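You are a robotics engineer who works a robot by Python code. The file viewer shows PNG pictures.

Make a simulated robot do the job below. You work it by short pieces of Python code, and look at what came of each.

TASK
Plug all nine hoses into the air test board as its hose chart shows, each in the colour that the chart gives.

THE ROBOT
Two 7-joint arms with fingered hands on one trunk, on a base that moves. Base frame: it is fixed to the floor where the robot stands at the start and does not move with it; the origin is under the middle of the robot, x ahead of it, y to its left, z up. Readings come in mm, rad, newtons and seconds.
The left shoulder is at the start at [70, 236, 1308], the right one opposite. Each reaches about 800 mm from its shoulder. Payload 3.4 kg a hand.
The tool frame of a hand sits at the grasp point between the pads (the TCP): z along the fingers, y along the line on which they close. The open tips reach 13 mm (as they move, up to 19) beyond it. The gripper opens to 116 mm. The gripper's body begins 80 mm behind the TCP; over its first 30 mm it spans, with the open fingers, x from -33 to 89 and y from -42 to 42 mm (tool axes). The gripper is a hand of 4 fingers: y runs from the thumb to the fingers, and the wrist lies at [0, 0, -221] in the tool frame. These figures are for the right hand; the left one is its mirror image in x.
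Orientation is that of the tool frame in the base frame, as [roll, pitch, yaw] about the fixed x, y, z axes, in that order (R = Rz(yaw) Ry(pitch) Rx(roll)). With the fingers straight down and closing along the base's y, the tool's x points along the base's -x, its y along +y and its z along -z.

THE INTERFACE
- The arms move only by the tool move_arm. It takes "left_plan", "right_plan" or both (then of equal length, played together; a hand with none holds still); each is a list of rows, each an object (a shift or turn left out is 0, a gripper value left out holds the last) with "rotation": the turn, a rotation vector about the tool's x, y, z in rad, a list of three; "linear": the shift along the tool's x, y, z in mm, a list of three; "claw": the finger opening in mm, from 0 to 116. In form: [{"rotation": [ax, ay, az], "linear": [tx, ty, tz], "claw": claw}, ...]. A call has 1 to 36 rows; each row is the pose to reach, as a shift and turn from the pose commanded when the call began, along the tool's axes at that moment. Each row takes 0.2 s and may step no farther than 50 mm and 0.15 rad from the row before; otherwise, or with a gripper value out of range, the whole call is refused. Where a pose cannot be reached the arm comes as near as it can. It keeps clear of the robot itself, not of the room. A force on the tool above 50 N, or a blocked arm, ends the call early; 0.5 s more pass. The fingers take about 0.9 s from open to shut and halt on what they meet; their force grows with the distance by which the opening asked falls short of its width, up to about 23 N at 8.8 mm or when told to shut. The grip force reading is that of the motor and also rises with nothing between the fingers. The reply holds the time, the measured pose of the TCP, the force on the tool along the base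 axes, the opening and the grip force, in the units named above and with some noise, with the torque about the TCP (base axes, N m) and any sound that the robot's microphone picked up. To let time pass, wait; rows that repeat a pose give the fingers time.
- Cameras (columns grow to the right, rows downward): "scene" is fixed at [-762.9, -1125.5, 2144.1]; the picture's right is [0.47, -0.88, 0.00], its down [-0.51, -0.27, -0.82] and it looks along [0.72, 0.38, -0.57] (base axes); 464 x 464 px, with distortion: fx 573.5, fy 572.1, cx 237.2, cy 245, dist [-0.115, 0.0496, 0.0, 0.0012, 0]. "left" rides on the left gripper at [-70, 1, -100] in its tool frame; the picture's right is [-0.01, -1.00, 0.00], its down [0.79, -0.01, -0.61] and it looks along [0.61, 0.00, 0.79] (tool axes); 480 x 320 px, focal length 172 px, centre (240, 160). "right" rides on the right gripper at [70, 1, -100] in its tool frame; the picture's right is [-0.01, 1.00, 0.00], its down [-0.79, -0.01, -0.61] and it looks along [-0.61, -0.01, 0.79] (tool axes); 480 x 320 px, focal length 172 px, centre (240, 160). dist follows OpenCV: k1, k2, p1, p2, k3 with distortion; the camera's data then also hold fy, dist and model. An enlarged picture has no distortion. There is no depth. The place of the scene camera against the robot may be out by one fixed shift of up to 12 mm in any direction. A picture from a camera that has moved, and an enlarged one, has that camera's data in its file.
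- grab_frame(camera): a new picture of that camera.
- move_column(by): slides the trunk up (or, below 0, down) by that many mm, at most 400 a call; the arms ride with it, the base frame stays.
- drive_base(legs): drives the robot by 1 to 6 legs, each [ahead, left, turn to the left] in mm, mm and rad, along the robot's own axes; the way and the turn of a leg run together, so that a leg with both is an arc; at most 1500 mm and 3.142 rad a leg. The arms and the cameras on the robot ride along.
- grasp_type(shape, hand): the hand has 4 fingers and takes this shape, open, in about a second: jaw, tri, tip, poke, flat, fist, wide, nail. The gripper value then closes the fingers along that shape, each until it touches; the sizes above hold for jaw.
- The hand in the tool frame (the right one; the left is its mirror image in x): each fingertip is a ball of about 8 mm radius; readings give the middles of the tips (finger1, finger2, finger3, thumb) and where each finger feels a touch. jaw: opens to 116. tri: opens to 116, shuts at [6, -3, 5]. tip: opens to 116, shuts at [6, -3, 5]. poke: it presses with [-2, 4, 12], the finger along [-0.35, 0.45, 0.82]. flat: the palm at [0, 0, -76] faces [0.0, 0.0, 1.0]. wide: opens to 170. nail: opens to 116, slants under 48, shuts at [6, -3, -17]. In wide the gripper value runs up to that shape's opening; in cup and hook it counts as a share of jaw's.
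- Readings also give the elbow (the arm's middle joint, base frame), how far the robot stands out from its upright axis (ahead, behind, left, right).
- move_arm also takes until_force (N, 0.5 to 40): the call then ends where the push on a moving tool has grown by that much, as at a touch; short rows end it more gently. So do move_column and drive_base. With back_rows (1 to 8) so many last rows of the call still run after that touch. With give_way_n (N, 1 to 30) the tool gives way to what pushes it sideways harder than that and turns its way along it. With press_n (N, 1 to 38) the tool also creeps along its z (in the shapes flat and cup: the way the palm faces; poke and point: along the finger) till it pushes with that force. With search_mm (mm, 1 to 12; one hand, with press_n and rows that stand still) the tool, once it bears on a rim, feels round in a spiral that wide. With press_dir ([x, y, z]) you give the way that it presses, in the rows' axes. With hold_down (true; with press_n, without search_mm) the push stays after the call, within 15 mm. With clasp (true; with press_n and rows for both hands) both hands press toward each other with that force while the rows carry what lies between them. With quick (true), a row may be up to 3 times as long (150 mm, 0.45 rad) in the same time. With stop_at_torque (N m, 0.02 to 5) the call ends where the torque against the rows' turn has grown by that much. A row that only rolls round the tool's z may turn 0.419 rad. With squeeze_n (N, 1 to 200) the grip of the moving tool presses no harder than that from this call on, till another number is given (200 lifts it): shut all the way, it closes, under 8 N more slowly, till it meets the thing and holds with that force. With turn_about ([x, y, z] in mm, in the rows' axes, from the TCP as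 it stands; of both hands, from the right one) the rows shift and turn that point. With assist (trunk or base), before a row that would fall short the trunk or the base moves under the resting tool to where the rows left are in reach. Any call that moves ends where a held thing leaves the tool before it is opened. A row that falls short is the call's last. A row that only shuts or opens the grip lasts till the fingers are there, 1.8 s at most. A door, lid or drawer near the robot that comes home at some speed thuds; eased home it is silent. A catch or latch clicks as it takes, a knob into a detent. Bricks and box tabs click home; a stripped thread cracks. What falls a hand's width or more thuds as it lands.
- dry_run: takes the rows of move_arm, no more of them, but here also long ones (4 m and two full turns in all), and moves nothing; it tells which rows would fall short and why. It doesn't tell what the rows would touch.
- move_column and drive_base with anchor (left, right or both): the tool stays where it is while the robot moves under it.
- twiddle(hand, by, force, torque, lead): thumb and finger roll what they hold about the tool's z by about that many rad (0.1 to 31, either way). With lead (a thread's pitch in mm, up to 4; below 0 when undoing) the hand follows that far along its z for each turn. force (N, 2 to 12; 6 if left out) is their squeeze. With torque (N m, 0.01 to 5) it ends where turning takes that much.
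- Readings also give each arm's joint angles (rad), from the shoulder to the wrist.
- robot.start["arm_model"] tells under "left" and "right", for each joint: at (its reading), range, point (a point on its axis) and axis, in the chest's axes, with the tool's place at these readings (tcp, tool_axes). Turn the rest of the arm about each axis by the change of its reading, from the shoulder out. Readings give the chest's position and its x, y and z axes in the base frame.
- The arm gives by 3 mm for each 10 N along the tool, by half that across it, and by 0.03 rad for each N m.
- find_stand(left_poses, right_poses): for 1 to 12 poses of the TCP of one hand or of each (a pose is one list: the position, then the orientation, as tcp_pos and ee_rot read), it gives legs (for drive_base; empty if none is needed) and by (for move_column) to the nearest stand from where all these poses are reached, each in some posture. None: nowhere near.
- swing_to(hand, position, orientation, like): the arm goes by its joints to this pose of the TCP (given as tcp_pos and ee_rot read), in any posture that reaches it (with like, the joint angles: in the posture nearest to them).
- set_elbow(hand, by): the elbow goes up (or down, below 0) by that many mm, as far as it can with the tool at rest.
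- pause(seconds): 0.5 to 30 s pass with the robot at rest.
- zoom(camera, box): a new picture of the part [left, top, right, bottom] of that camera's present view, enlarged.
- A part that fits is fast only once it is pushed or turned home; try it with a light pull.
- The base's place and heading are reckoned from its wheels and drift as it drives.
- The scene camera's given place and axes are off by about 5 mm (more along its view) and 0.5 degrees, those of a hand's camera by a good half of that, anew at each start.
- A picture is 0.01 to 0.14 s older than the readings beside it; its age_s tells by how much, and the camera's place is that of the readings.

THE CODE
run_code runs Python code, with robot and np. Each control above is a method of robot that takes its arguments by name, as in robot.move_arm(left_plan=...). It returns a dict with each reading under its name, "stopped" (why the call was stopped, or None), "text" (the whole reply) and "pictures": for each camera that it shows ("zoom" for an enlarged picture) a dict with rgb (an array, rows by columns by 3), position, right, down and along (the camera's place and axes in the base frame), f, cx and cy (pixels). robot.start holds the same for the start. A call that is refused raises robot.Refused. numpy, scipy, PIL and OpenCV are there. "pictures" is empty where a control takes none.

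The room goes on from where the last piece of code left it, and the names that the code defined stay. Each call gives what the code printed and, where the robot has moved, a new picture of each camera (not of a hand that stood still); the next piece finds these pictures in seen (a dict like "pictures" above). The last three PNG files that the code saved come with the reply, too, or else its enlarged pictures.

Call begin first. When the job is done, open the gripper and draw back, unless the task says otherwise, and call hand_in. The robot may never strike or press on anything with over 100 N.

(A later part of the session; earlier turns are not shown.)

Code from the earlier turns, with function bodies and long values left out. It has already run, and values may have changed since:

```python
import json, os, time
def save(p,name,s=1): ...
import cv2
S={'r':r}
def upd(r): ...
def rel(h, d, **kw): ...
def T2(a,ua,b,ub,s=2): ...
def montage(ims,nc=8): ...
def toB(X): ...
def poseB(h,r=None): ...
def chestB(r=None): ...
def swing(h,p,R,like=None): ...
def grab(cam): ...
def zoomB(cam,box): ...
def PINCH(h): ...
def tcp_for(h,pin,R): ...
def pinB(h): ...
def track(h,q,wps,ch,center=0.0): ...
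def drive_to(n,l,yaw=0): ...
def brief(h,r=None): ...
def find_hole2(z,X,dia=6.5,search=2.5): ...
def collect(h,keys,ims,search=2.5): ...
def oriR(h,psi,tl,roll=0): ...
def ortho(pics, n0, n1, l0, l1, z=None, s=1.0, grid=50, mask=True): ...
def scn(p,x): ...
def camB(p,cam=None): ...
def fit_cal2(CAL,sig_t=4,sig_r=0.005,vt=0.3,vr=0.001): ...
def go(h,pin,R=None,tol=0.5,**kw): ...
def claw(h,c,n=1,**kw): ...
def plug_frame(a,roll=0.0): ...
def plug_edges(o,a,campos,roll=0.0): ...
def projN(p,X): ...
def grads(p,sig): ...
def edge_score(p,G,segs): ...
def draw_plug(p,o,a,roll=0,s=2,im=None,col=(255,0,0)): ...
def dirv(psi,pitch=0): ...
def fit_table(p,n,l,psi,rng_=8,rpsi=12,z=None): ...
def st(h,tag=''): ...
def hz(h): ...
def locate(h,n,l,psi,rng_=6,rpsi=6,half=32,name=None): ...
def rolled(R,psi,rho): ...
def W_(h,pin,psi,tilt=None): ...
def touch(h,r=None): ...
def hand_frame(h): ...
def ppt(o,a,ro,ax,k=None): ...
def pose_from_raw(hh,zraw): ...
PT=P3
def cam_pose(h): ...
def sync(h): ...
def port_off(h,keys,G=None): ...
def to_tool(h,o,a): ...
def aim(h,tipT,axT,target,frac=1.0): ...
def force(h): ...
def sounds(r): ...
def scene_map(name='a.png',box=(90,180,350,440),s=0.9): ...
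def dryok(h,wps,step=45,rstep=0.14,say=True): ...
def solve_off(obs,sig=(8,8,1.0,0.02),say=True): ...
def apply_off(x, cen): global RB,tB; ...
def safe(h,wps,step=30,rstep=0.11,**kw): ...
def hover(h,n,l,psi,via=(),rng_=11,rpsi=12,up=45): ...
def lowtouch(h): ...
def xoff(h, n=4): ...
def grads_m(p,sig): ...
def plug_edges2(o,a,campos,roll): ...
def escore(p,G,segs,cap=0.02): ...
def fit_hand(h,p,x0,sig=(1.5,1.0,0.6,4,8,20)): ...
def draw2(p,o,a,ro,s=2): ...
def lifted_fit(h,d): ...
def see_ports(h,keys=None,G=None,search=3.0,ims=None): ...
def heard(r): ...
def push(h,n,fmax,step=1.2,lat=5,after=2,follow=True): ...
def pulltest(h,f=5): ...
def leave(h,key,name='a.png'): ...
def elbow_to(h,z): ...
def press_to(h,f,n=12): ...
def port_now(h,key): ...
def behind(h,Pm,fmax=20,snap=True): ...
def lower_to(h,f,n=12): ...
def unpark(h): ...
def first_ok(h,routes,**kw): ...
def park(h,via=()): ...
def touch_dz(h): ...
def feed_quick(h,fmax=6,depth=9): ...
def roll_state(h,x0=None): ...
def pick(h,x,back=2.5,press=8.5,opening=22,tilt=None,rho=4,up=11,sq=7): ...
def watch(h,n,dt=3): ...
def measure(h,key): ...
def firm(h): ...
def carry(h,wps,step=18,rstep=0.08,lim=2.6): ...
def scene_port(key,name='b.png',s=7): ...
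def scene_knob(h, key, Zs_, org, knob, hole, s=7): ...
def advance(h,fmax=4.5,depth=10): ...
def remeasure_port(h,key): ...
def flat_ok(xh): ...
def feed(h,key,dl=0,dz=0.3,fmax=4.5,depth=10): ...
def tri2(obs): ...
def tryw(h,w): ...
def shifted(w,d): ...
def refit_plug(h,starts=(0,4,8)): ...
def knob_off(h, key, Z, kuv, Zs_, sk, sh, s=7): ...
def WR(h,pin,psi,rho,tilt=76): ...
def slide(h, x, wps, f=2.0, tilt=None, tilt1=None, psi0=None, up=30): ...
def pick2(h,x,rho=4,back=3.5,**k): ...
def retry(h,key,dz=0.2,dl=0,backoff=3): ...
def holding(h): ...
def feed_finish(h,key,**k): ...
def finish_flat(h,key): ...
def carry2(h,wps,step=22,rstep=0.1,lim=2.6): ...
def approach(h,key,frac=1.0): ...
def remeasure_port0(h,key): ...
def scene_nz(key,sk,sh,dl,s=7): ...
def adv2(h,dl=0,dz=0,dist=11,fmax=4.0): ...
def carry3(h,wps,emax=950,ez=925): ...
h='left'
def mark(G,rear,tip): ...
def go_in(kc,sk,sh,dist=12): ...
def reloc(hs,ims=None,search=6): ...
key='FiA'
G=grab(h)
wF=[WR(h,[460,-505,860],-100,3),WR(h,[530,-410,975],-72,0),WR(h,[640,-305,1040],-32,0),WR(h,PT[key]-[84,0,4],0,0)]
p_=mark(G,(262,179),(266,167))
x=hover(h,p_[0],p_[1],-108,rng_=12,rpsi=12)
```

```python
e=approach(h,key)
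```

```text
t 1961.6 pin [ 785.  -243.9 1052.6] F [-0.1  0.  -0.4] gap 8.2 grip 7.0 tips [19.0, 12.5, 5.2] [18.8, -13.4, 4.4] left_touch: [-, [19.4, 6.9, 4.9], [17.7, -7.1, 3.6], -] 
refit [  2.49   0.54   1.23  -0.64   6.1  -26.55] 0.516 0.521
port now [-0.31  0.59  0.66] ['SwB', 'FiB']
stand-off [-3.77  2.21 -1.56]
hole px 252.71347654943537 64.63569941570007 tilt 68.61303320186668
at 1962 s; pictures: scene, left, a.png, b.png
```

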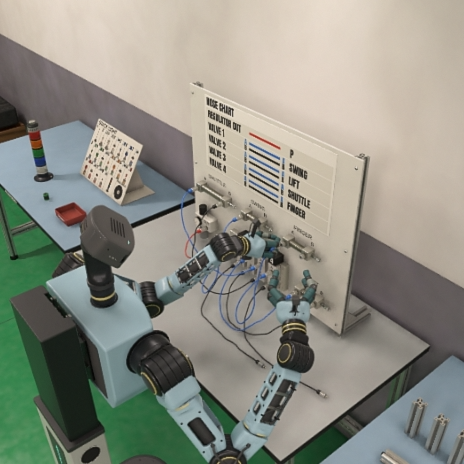

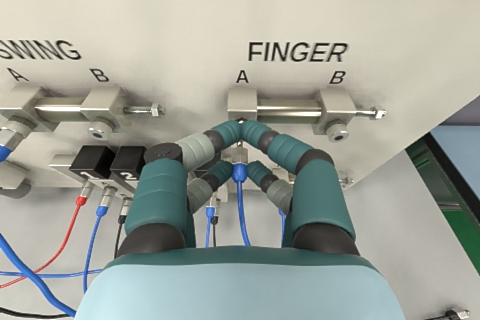

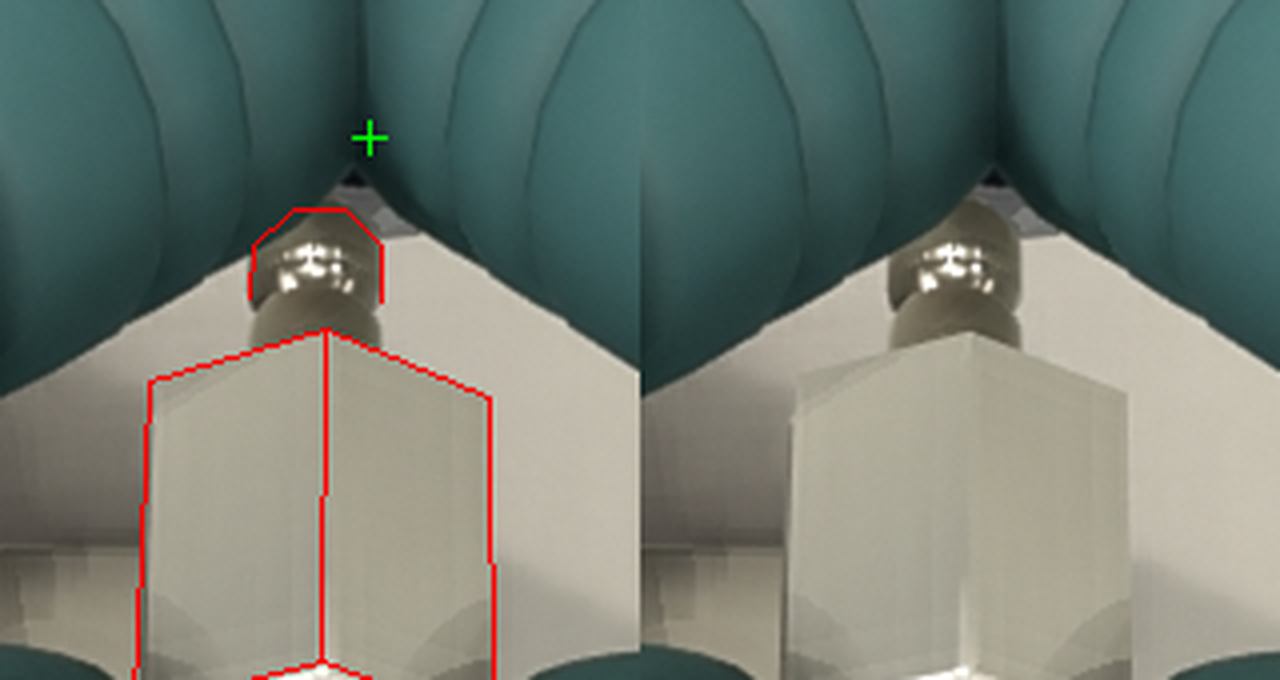

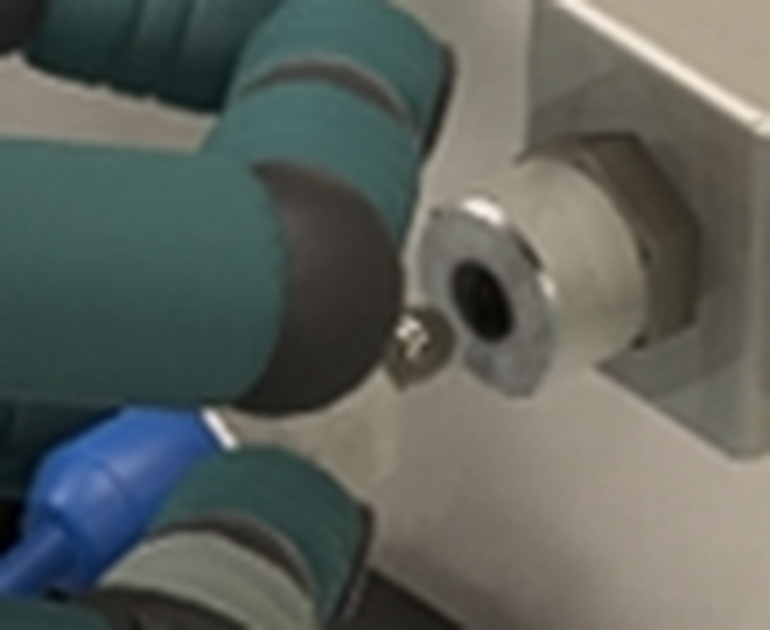

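```python
def relook():
    upd(robot.pause(seconds=0.5)); sync(h); im=refit_plug(h,(0,3)); e=remeasure_port0(h,key); Z=S['Zn']=hz(h); u,v=projN(Z,S['P']); cv2.drawMarker(im,(int(u),int(v)),(0,255,0),0,8,1)
    save(np.hstack([im[30:200,160:320],Z['rgb'][30:200,160:320]]),'a.png',4); S['Zs'],S['org']=scene_port(key)
kc,sk,sh=(954,265),(421,341),(481,300)
d=knob_off(h,key,S['Zn'],((kc[0]-640)/4+160,kc[1]/4+30),S['Zs'],sk,sh); nz=scene_nz(key,sk,sh,d[1])
rel(h,[-0.5,-d[1]+0.3,-(d[2]+nz[1])/2],hold=2,say=False); relook()
```

```text
knob - hole [-4.18  2.39 -3.51] res [ 0.06 -0.31 -0.25  0.24]
scene only: knob-hole n,z [-4.05 -3.46]
refit [  2.65   0.43   1.14  -0.48   6.44 -26.68] 0.516 0.52
port now [ 0.24  0.95 -0.02] ['SwB', 'FiB']
stand-off [-3.11 -0.17  1.08]
at 1963 s; pictures: scene, left, a.png, b.png
```

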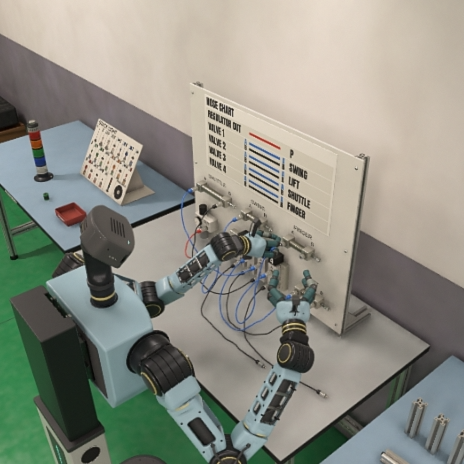

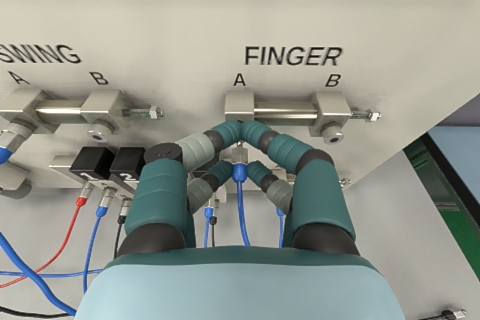

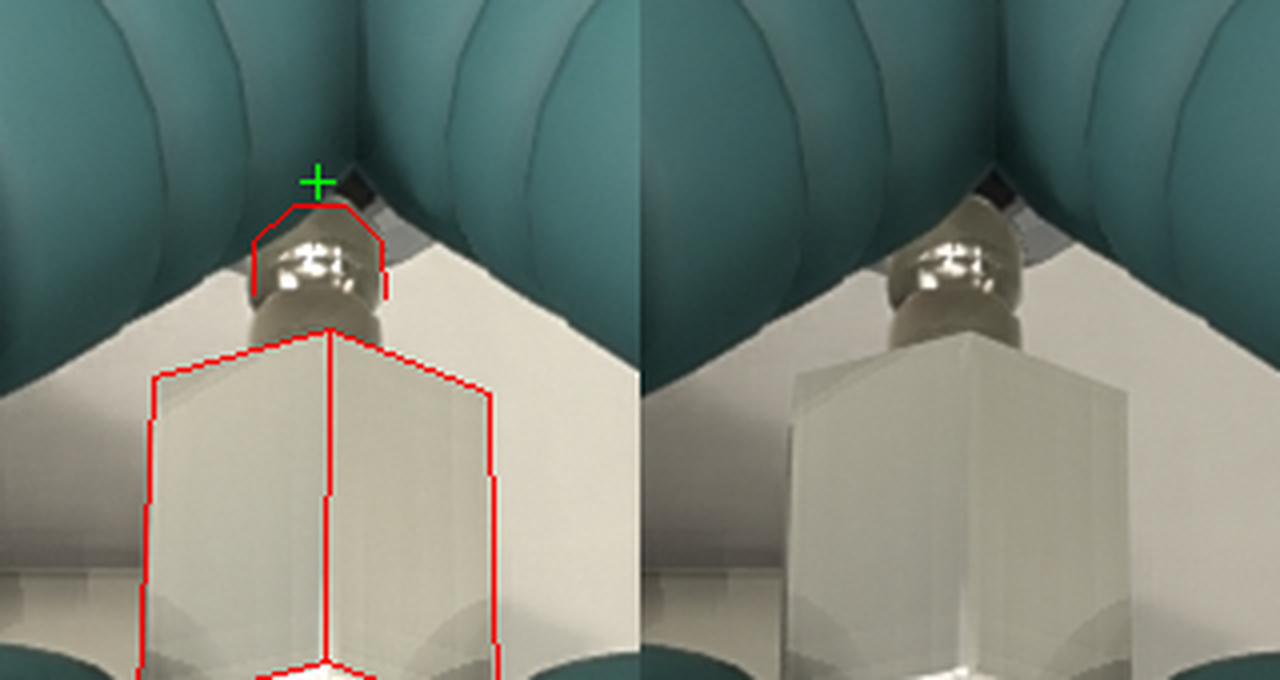

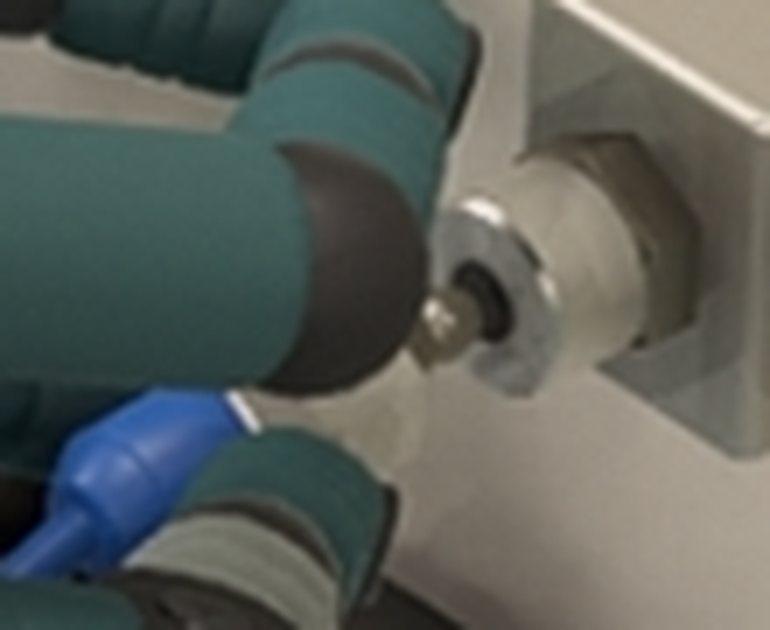

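```python
nz=scene_nz(key,(449,319),(481,300),-0.4)
dd=adv2(h,0.4,-nz[1],dist=9)
```

```text
scene only: knob-hole n,z [-3.82  0.1 ]
moved 7.1 tip [ 4.   -0.65  1.65] [] [] None
 t 1965.8 pin [ 792.6 -246.8 1055.8] F [-3.6 -0.  -0.1] gap 8.3 grip 6.9 tips [18.8, 11.6, 3.5] [18.8, -13.4, 4.4] left_touch: [-, [19.7, 7.4, 5.2], [18.1, -6.9, 3.5], -]
at 1966 s; pictures: scene, left, a.png, b.png
```

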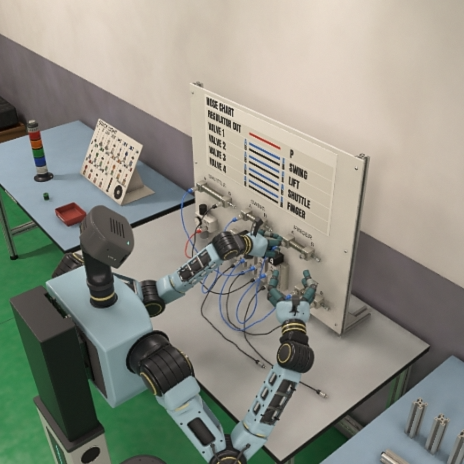

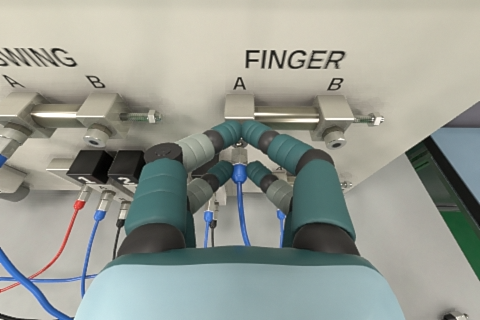

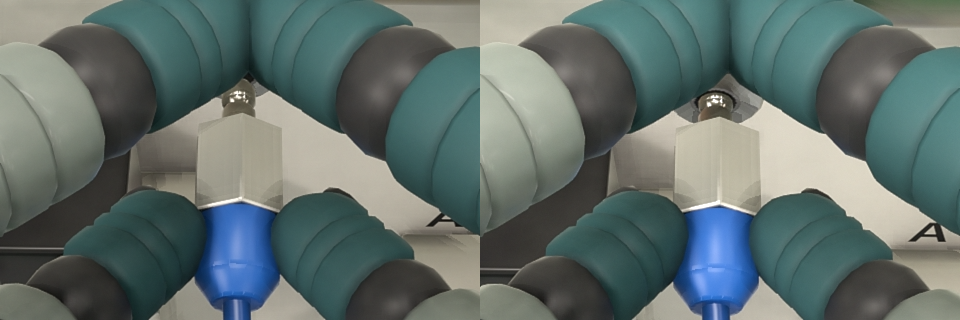

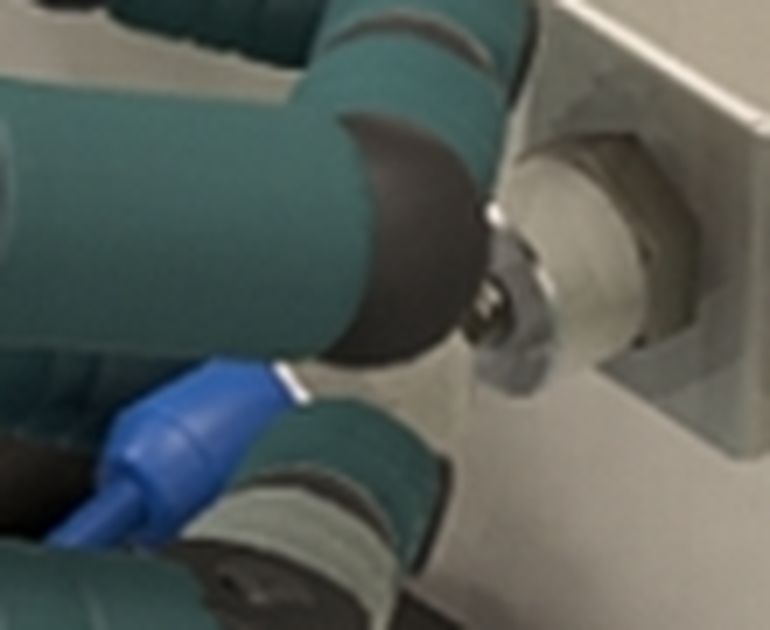

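```python
print(finish_flat(h,key))
```

```text
sq t 1971.0 pin [ 791.7 -247.  1055. ] F [-3.   0.  -0.2] gap 8.3 grip 22.5 tips [18.3, 10.6, 3.4] [18.9, -12.4, 3.9] left_touch: [-, [19.0, 7.3, 4.1], [18.4, -7.2, 3.6], -] 
-3.9/-0.3/0.2 | -4.9/0.2/-0.2 | -6.2/0.5/-0.4 | -6.9/0.5/-0.4 | -8.6/0.4/0.0 | -10.3/0.3/0.4 | -10.6/1.3/0.2 | -12.3/0.6/-0.0 | -13.1/1.0/0.1 | -11.0/1.0/0.2 ['heard: snap'] | -11.8/0.9/1.0 | -13.7/1.1/-0.1
 t 1980.0 pin [ 800.7 -246.1 1057.2] F [-13.7   1.1  -0.1] gap 8.3 grip 22.5 tips [18.3, 10.6, 3.4] [18.9, -12.4, 3.9] left_touch: [-, [18.7, 6.3, 3.7], [17.7, -6.8, 4.3], -] 
pull [np.float64(-11.5), np.float64(-7.5), np.float64(-1.6), np.float64(1.8), np.float64(4.1), np.float64(6.3)]
press [1.9, -2.5, -6.4, -9.8, -11.7, -13.9]
DONE ['1A', '1B', '2A', '2B', '3A', '3B', '4A', '4B', 'FiA', 'LiA', 'LiB', 'OUT', 'P', 'ShA', 'ShB', 'SwA']
True
at 1993 s; pictures: scene, left, a.png
```

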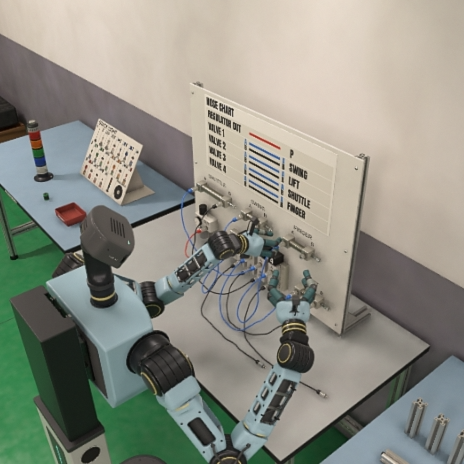

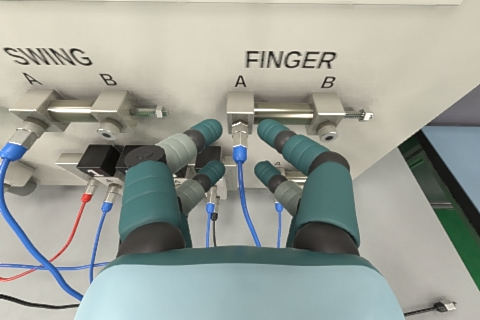

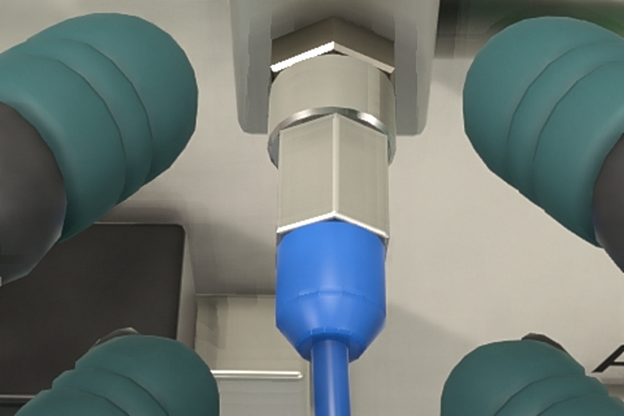

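```python
safe(h,[W_(h,[735,-250,1095],-4,74),W_(h,[620,-300,1075],-25,76),W_(h,[540,-340,980],-40,62)],claw=116,hold=1)
upd(robot.pause(seconds=0.5)); G=grab(h); save(G,'b.png',2.5); brief(h)
save(zoomB('scene',(170,220,340,410)),'a.png',1.8); G2=grab('right'); save(zoomB('right',(150,130,310,280)),'c.png',2)
```

```text
left t 1996.1 stop None pin [ 539.1 -337.7  979.4] z [ 0.68 -0.57 -0.47] F [-0.4  0.1  0.3] gap 116.1 grip 0.0 q [ 0.23  0.17 -0.67  2.4   0.19 -1.38  1.74] el [260. -47. 887.]
left t 1996.6 stop None pin [ 539.3 -337.6  979.7] z [ 0.68 -0.57 -0.47] F [-0.5  0.1 -0.3] gap 116.1 grip 0.0 q [ 0.23  0.17 -0.66  2.4   0.2  -1.38  1.74] el [259. -43. 890.]
at 1997 s; pictures: scene, left, b.png, a.png, c.png
```

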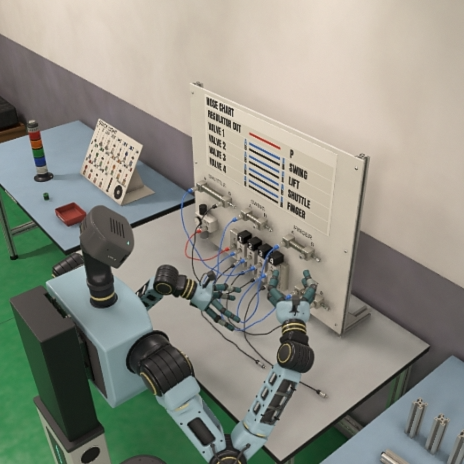

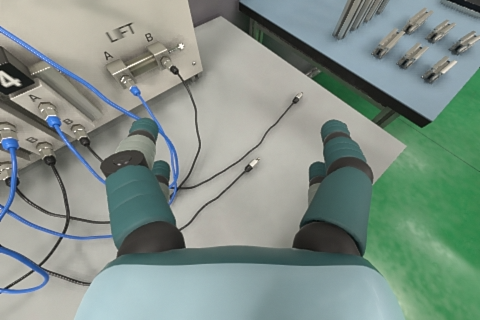

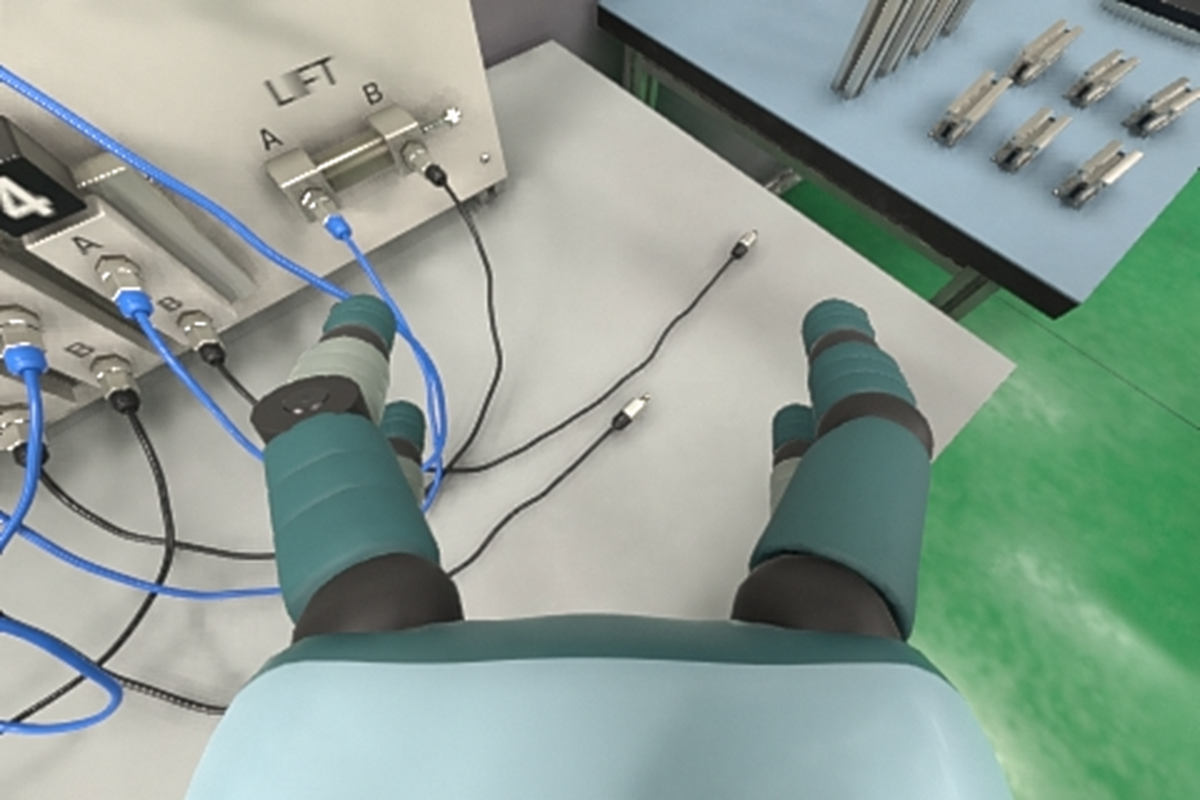

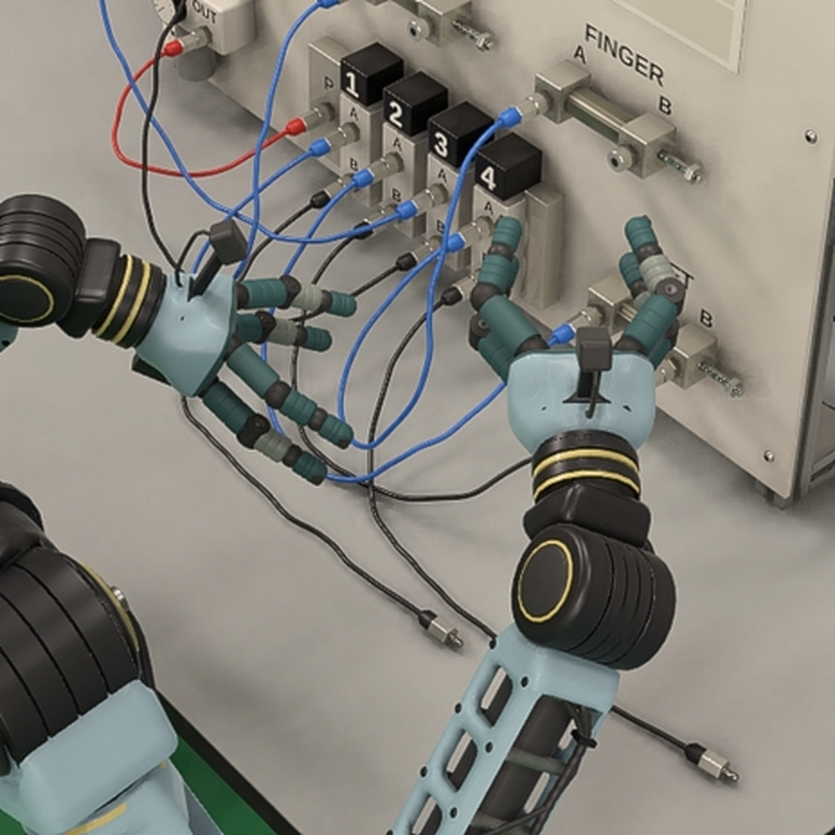

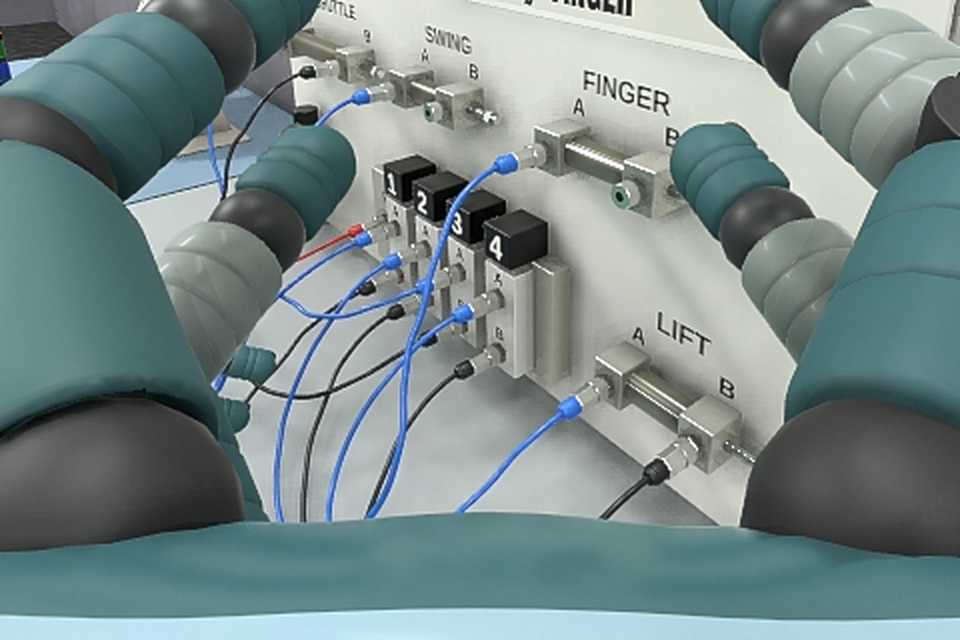

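```python
key='SwB'
pk2=mark(G,(251,166),(259,158)); pk3=mark(G,(297,98),(301,93))
w=[W_(h,[520,-380,900],-58,66),W_(h,[578,-398,838],-62,66)]
print(dryok(h,w+[W_(h,[590,-410,792],-65,66),W_(h,[530,-395,792],-80,68),W_(h,[490,-372,792],-95,70)]))
safe(h,w,claw=30,hold=1); x=locate(h,590,-409,-86,10,12,38,'b.png')
if np.hypot(x[0]-590,x[1]+409)<9:
    x=slide(h,x,[(540,-400,-80),(490,-378,-96)],tilt=66,tilt1=70,psi0=-68); brief(h)
```

```text
[ 589.67 -411.2   786.  ] -83.42186879851513
[ 654.24 -622.11  786.  ] -76.58186592346125
True
left t 1998.7 stop None pin [ 577.1 -397.   838.8] z [ 0.43 -0.81 -0.41] F [ 0.3 -0.9  0.8] gap 29.6 grip 0.1 q [ 0.3   0.32 -0.78  1.84  0.78 -0.7   1.21] el [272.  -6. 904.]
plug [ 590.31 -409.3   -85.37] score 0.322
on t 2007.5 pin [ 589.5 -408.8  794.2] F [-0.4  0.   3.2] gap 8.1 grip 0.1 tips [18.7, 12.0, 5.1] [19.0, -12.0, 5.3] left_touch: [-, [22.4, 7.5, 5.2], [21.0, -7.3, 8.1], -] 
slid t 2012.3 pin [ 490.7 -377.1  792.1] F [ 0.1 -0.1  1.9] gap 8.6 grip 0.1 tips [18.7, 12.0, 5.1] [19.6, -12.2, 3.6] left_touch: [-, [22.0, 7.5, 5.1], [22.1, -6.0, 6.6], -] 
plug [ 490.44 -379.31 -102.9 ] score 0.331
left t 2014.8 stop None pin [ 489.9 -377.2  822.4] z [-0.1  -0.94 -0.34] F [-0.4  0.2  0.1] gap 29.2 grip 0.0 q [ 0.38  0.48 -0.84  1.73  1.7  -0.94  0.35] el [286.  37. 922.]
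at 2015 s; pictures: scene, left, b.png, a.png
```

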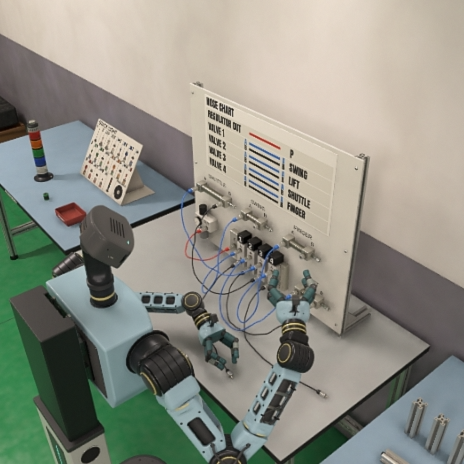

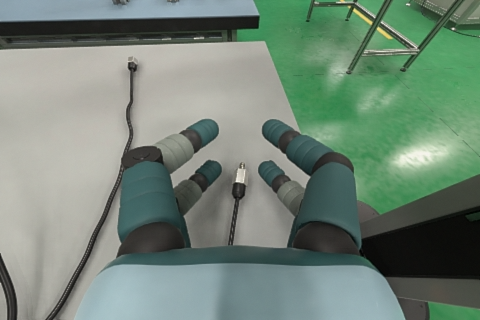

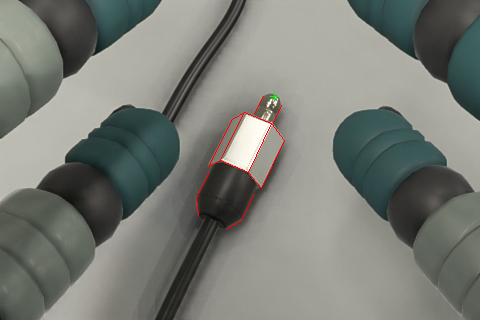

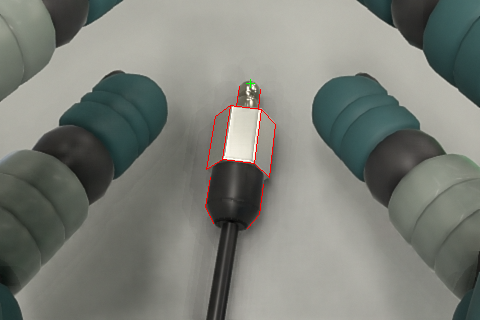

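```python
wW=[WR(h,[495,-365,860],-96,3),WR(h,[525,-275,985],-70,0),WR(h,[620,-155,1050],-32,0),WR(h,PT[key]-[84,0,4],0,0)]
ok=dryok(h,[W_(h,[x[0],x[1],786],x[2])]+wW+[W_(h,PT[key]-[10,0,0],0,62)]); print(ok)
if ok:
    xh=pick2(h,x,rho=4,back=4); print(xh,flat_ok(xh))
    if flat_ok(xh):
        os.replace('a.png','b.png')
        ok=carry3(h,wW,emax=945,ez=915); print(ok)
        if ok: print(measure(h,key))
```

```text
True
refit [ 489.78 -378.5  -103.74] 0.313
down t 2020.6 pin [ 492.2 -377.1  788.3] F [-1.   1.4  7.9] gap 21.6 grip 0.0 tips [19.4, 19.0, 4.5] [19.4, -19.2, 5.5] left_touch: [-, -, [23.7, -20.5, 12.8], -] 
closed t 2021.8 pin [ 492.2 -377.6  788.1] F [-2.1  1.4  7.6] gap 10.9 grip 0.1 tips [17.7, 13.8, 5.0] [19.4, -15.0, 5.1] left_touch: [-, [19.8, 7.1, 4.6], [22.8, -15.1, 11.0], -] 
offset -0.03749999999999787
 t 2031.9 pin [ 492.9 -375.4  795.2] F [ 0.3 -0.3  0. ] gap 9.4 grip 6.7 tips [19.1, 12.5, 5.0] [18.5, -12.7, 5.3] left_touch: [-, [19.3, 6.9, 4.9], [17.6, -8.1, 4.6], -] 
   in hand [  1.56   0.31   0.88  -2.47  -0.14 -13.06]
 t 2034.9 pin [ 492.9 -375.4  795.2] F [-0.2 -0.   0. ] gap 9.4 grip 7.4 tips [19.1, 12.5, 5.0] [18.5, -12.7, 5.3] left_touch: [-, [19.9, 6.4, 5.6], [18.0, -8.4, 4.5], -] 
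   in hand [  1.48   0.28   0.98  -2.76  -0.28 -24.75]
[  1.48   0.28   0.98  -2.76  -0.28 -24.75] True
  t 2036.0 at [ 494. -364.  861.] F [ 0.1 -0.2 -0.6] dz -0.4 xh [  1.45   0.4    1.08  -3.04   0.75 -24.59] 0.64 [] 
  t 2038.1 at [ 524. -274.  984.] F [0.  0.9 0.1] dz 0.2 xh [  1.41   0.36   0.95  -2.25   2.25 -28.36] 0.63 [] 
left t 2039.2 stop None pin [ 524.5 -274.2  985.7] z [ 0.33 -0.92 -0.23] F [ 0.  -0.1  0. ] gap 9.3 grip 6.7 q [ 0.06  0.56 -0.22  2.3   1.42 -0.99  0.94] el [214.  66. 915.]
  >> left_touch: [-, [20.2, 7.1, 5.2], [18.0, -7.8, 4.4], -]
  t 2041.5 at [ 618. -155. 1050.] F [-0.6  0.5 -0.7] dz 0.8 xh [  1.36   0.37   1.27  -2.62   3.82 -27.11] 0.6 [] 
  t 2043.3 at [ 741. -109. 1050.] F [ 0.  -0.1 -0.3] dz 0.2 xh [  1.81   0.1    1.47  -1.9    5.7  -27.77] 0.57 [] 
left t 2043.3 stop None pin [ 741.1 -108.7 1050.3] z [ 0.97  0.01 -0.24] F [ 0.  -0.1 -0.3] gap 9.0 grip 7.1 q [ 0.45  0.21 -0.24  2.05 -0.06 -1.14  1.91] el [316. -24. 917.]
True
 t 2043.9 pin [ 739.3 -109.7 1050.3] F [ 0.1 -0.1  0. ] gap 9.0 grip 7.4 tips [19.0, 11.9, 5.8] [18.5, -12.7, 5.3] left_touch: [-, [18.9, 7.0, 4.6], [18.1, -7.2, 4.3], -] 
ports ['SwB', 'FiB'] off [-0.79  0.23 -0.64] yaw mrad 9.7 sd [0.25 0.19 0.18] 2.0 max px 0.4
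in hand [  1.91   0.19   1.27  -1.84   5.9  -27.72] 0.569
tip-port [-48.9   -0.53   0.05] axis [ 0.99 -0.03  0.1 ]
0.5685323517592595
at 2044 s; pictures: scene, left, b.png, c.png, a.png
```

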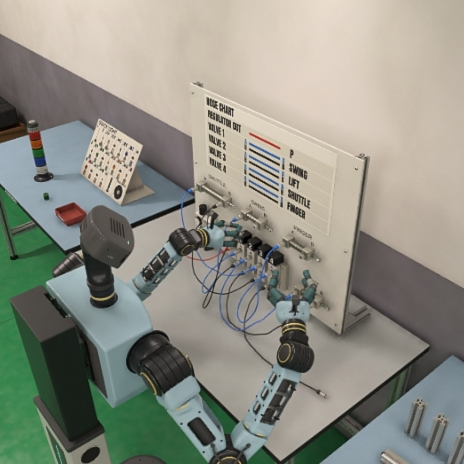

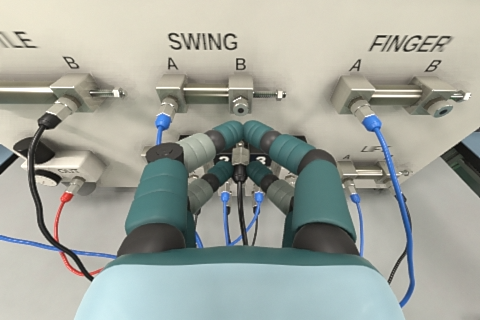

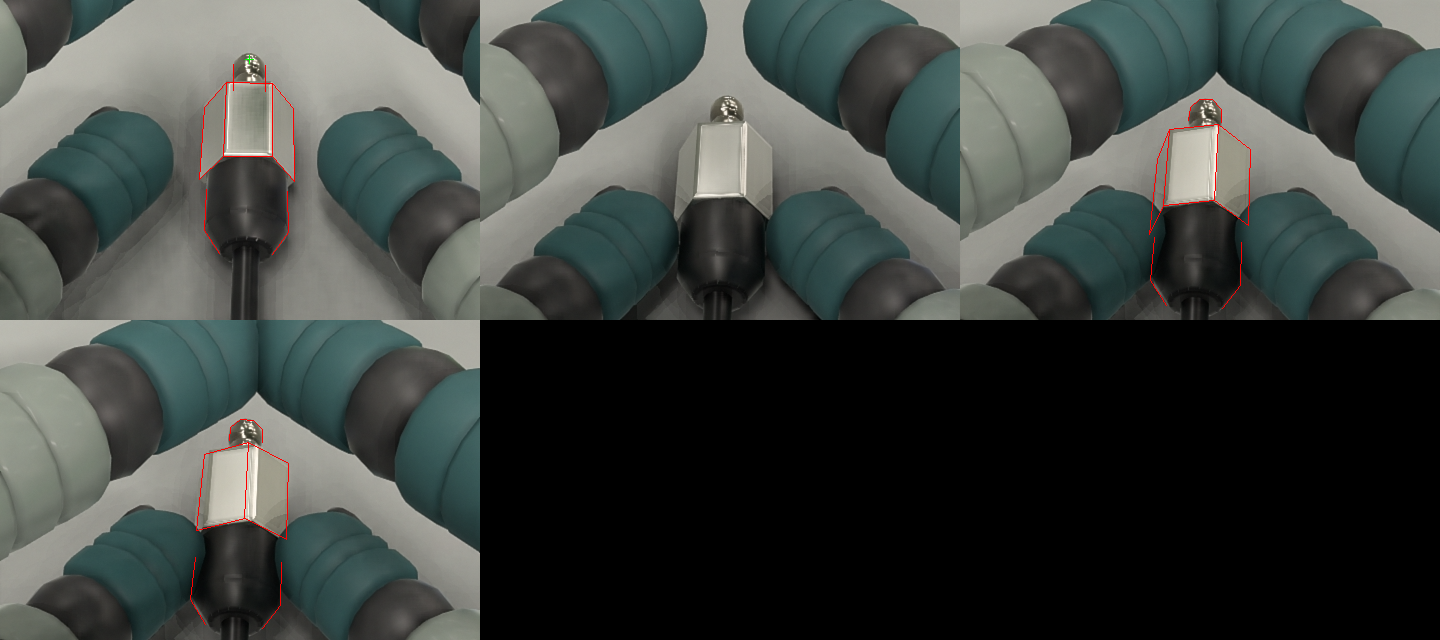

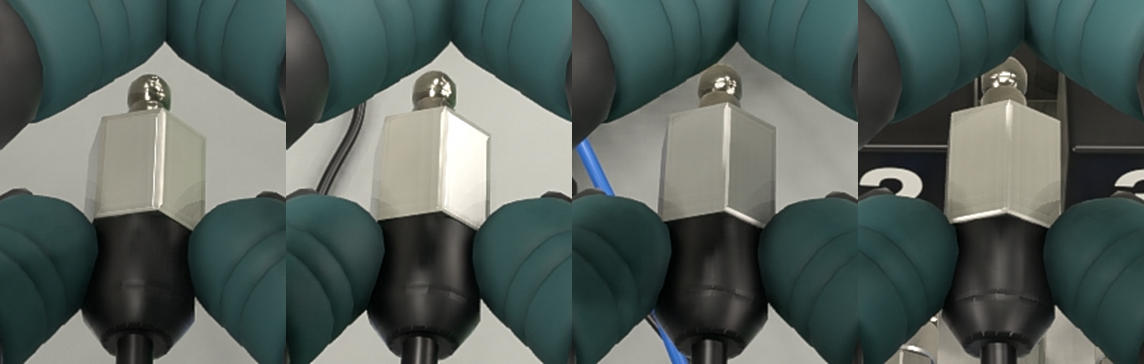

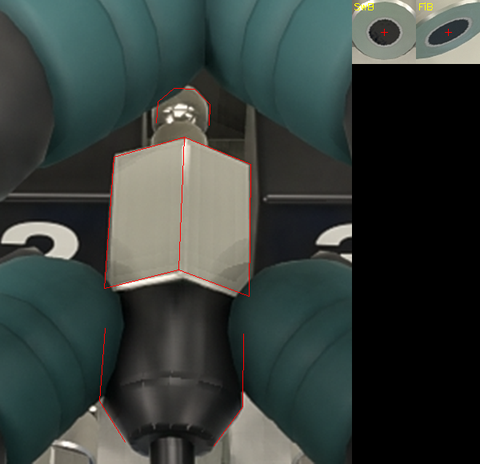

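```python
e=approach(h,key)
```

```text
t 2046.0 pin [ 784.9 -110.4 1051.3] F [ 0.5  0.2 -0.1] gap 9.0 grip 7.0 tips [19.0, 11.9, 5.8] [18.5, -12.7, 5.3] left_touch: [-, [18.3, 6.7, 4.5], [18.6, -6.9, 4.0], -] 
refit [  1.87   0.31   1.22  -1.22   5.95 -26.3 ] 0.532 0.538
stand-off [-5.09 -0.99 -1.64]
hole px 237.95812684990346 61.59537574979676 tilt 70.40173055186976
at 2046 s; pictures: scene, left, a.png, b.png
```

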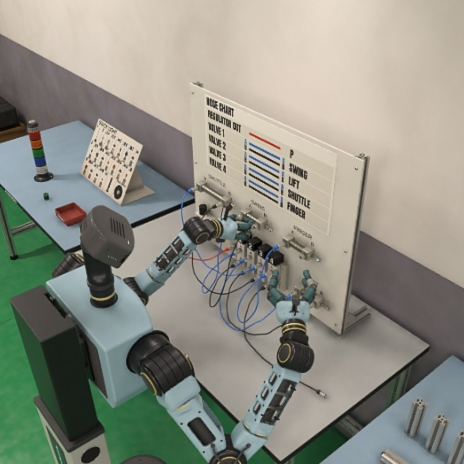

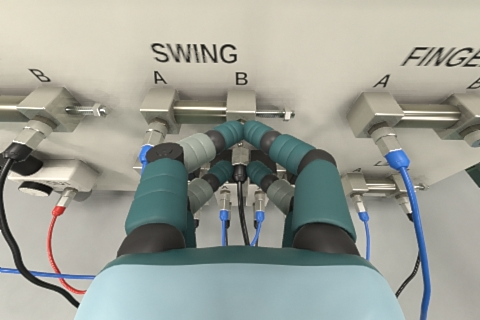

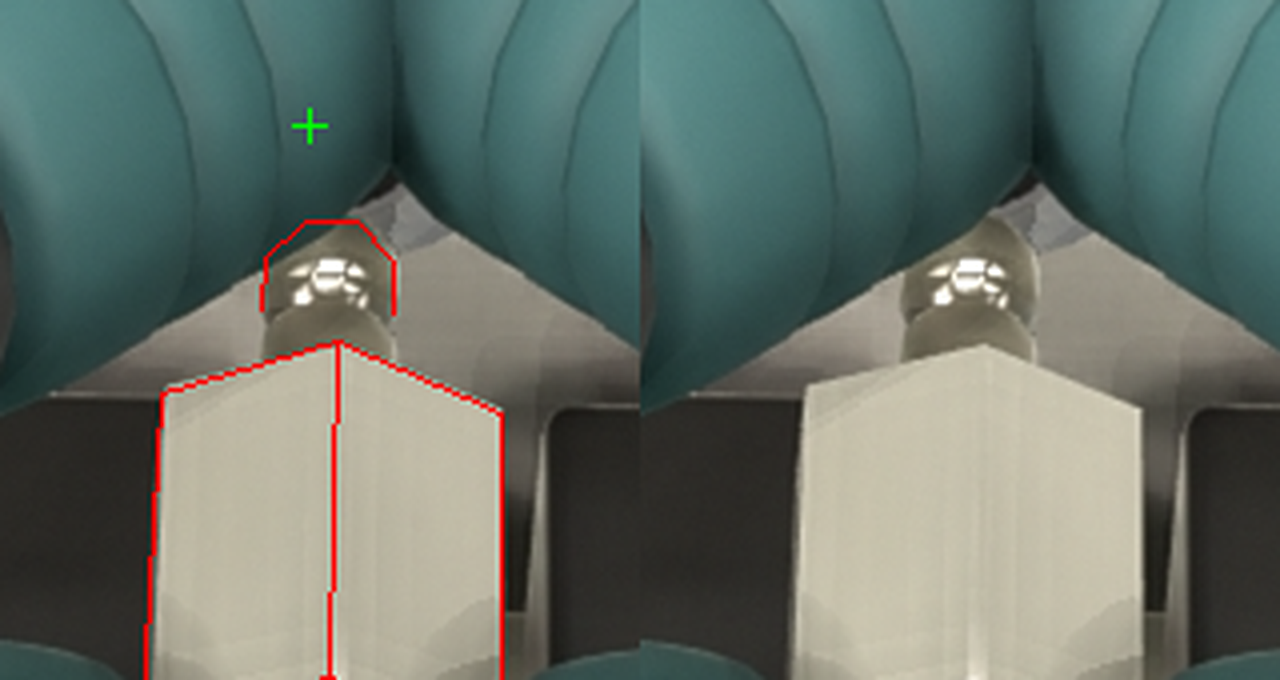

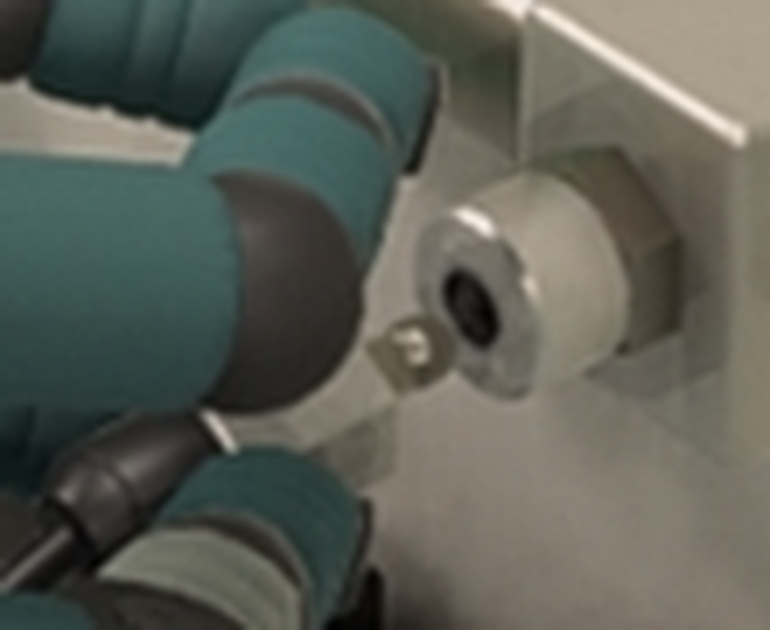

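```python
dd=go_in((967,282),(424,349),(471,307),dist=11)
```

```text
knob - hole [-6.67 -0.97 -1.58] res [ 0.27 -1.76 -1.41  1.53]
scene only: knob-hole n,z [-5.93 -1.16]
moved 6.9 tip [ 1.77 -1.35  0.81] [] [] stopped in row 13 (left hand): the force on the tool changed by as much as was asked; the commanded pose now lies on the row's line, as far along as the tool got
 t 2049.7 pin [ 791.8 -110.7 1053.8] F [-2.2 -0.1 -0.4] gap 9.0 grip 7.5 tips [19.0, 11.9, 5.8] [18.9, -12.5, 3.7] left_touch: [-, [18.3, 6.5, 5.6], [17.9, -7.2, 4.8], -]
at 2050 s; pictures: scene, left, a.png, b.png
```

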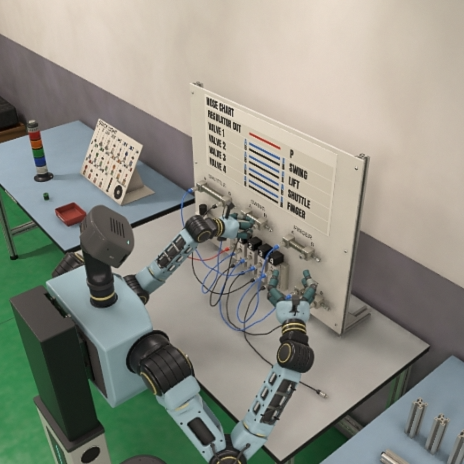

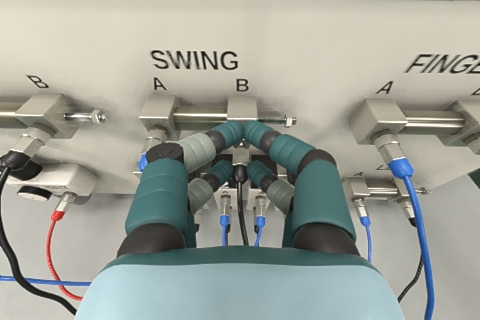

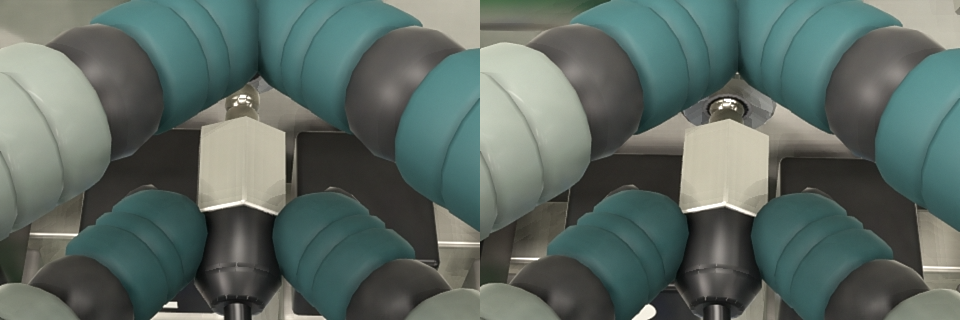

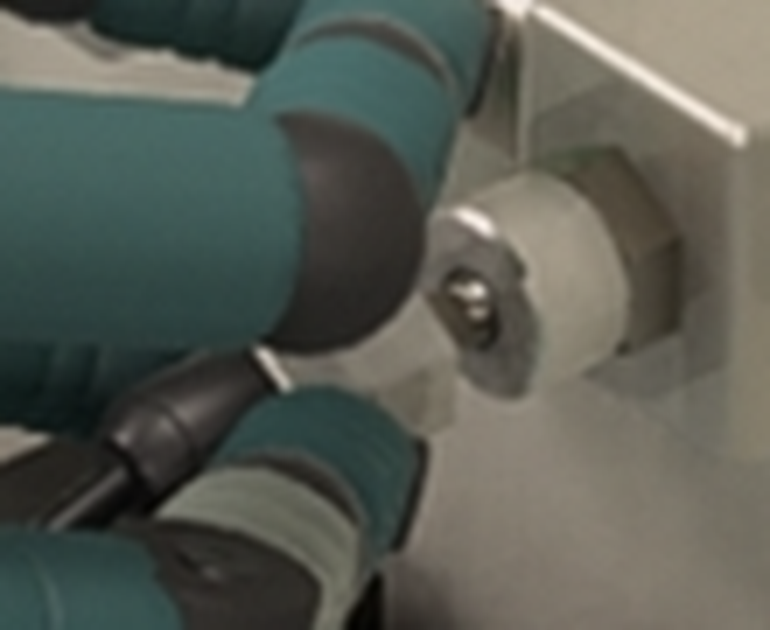

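```python
r=rel(h,[3,0,0],step=0.8,until_force=2.5,say=False); st(h)
print(finish_flat(h,key))
```

```text
t 2051.1 pin [ 791.7 -110.  1054. ] F [-2.4 -1.2 -0.7] gap 9.0 grip 7.5 tips [19.0, 11.9, 5.8] [18.9, -12.5, 3.7] left_touch: [-, [19.2, 6.1, 4.6], [18.5, -6.5, 3.9], -] stopped in row 4 (left hand): the force on the tool changed by as much as was asked; the commanded pose now lies on the row's line, as far along as the tool got
sq t 2056.2 pin [ 791.8 -110.  1054.3] F [-0.9 -0.  -0.4] gap 9.8 grip 22.9 tips [19.1, 10.7, 4.2] [18.8, -11.9, 3.8] left_touch: [-, [19.1, 5.5, 4.3], [17.8, -7.3, 4.5], -] 
-3.9/0.0/-0.8 | -4.4/0.6/-0.4 | -5.5/0.9/-0.9 | -6.7/-0.0/-0.8 | -8.1/0.5/-0.8 | -9.3/-0.0/-1.1 | -10.6/0.3/-0.7 | -12.1/-0.3/-0.5 | -12.7/-0.2/-1.0 | -10.1/-0.3/-0.7 ['heard: snap'] | -10.0/0.1/-0.3 | -10.8/-0.0/-0.2
 t 2065.1 pin [ 800.3 -111.2 1055.3] F [-10.8  -0.   -0.2] gap 10.1 grip 22.8 tips [19.1, 10.7, 4.2] [18.8, -11.9, 3.8] left_touch: [-, [19.4, 5.9, 3.7], [18.0, -8.1, 3.8], -] 
pull [np.float64(-8.0), np.float64(-2.8), np.float64(0.1), np.float64(3.4), np.float64(4.0), np.float64(5.9)]
press [0.8, -4.3, -8.0, -10.7, -12.5, -14.4]
DONE ['1A', '1B', '2A', '2B', '3A', '3B', '4A', '4B', 'FiA', 'LiA', 'LiB', 'OUT', 'P', 'ShA', 'ShB', 'SwA', 'SwB']
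True
at 2079 s; pictures: scene, left, a.png
```

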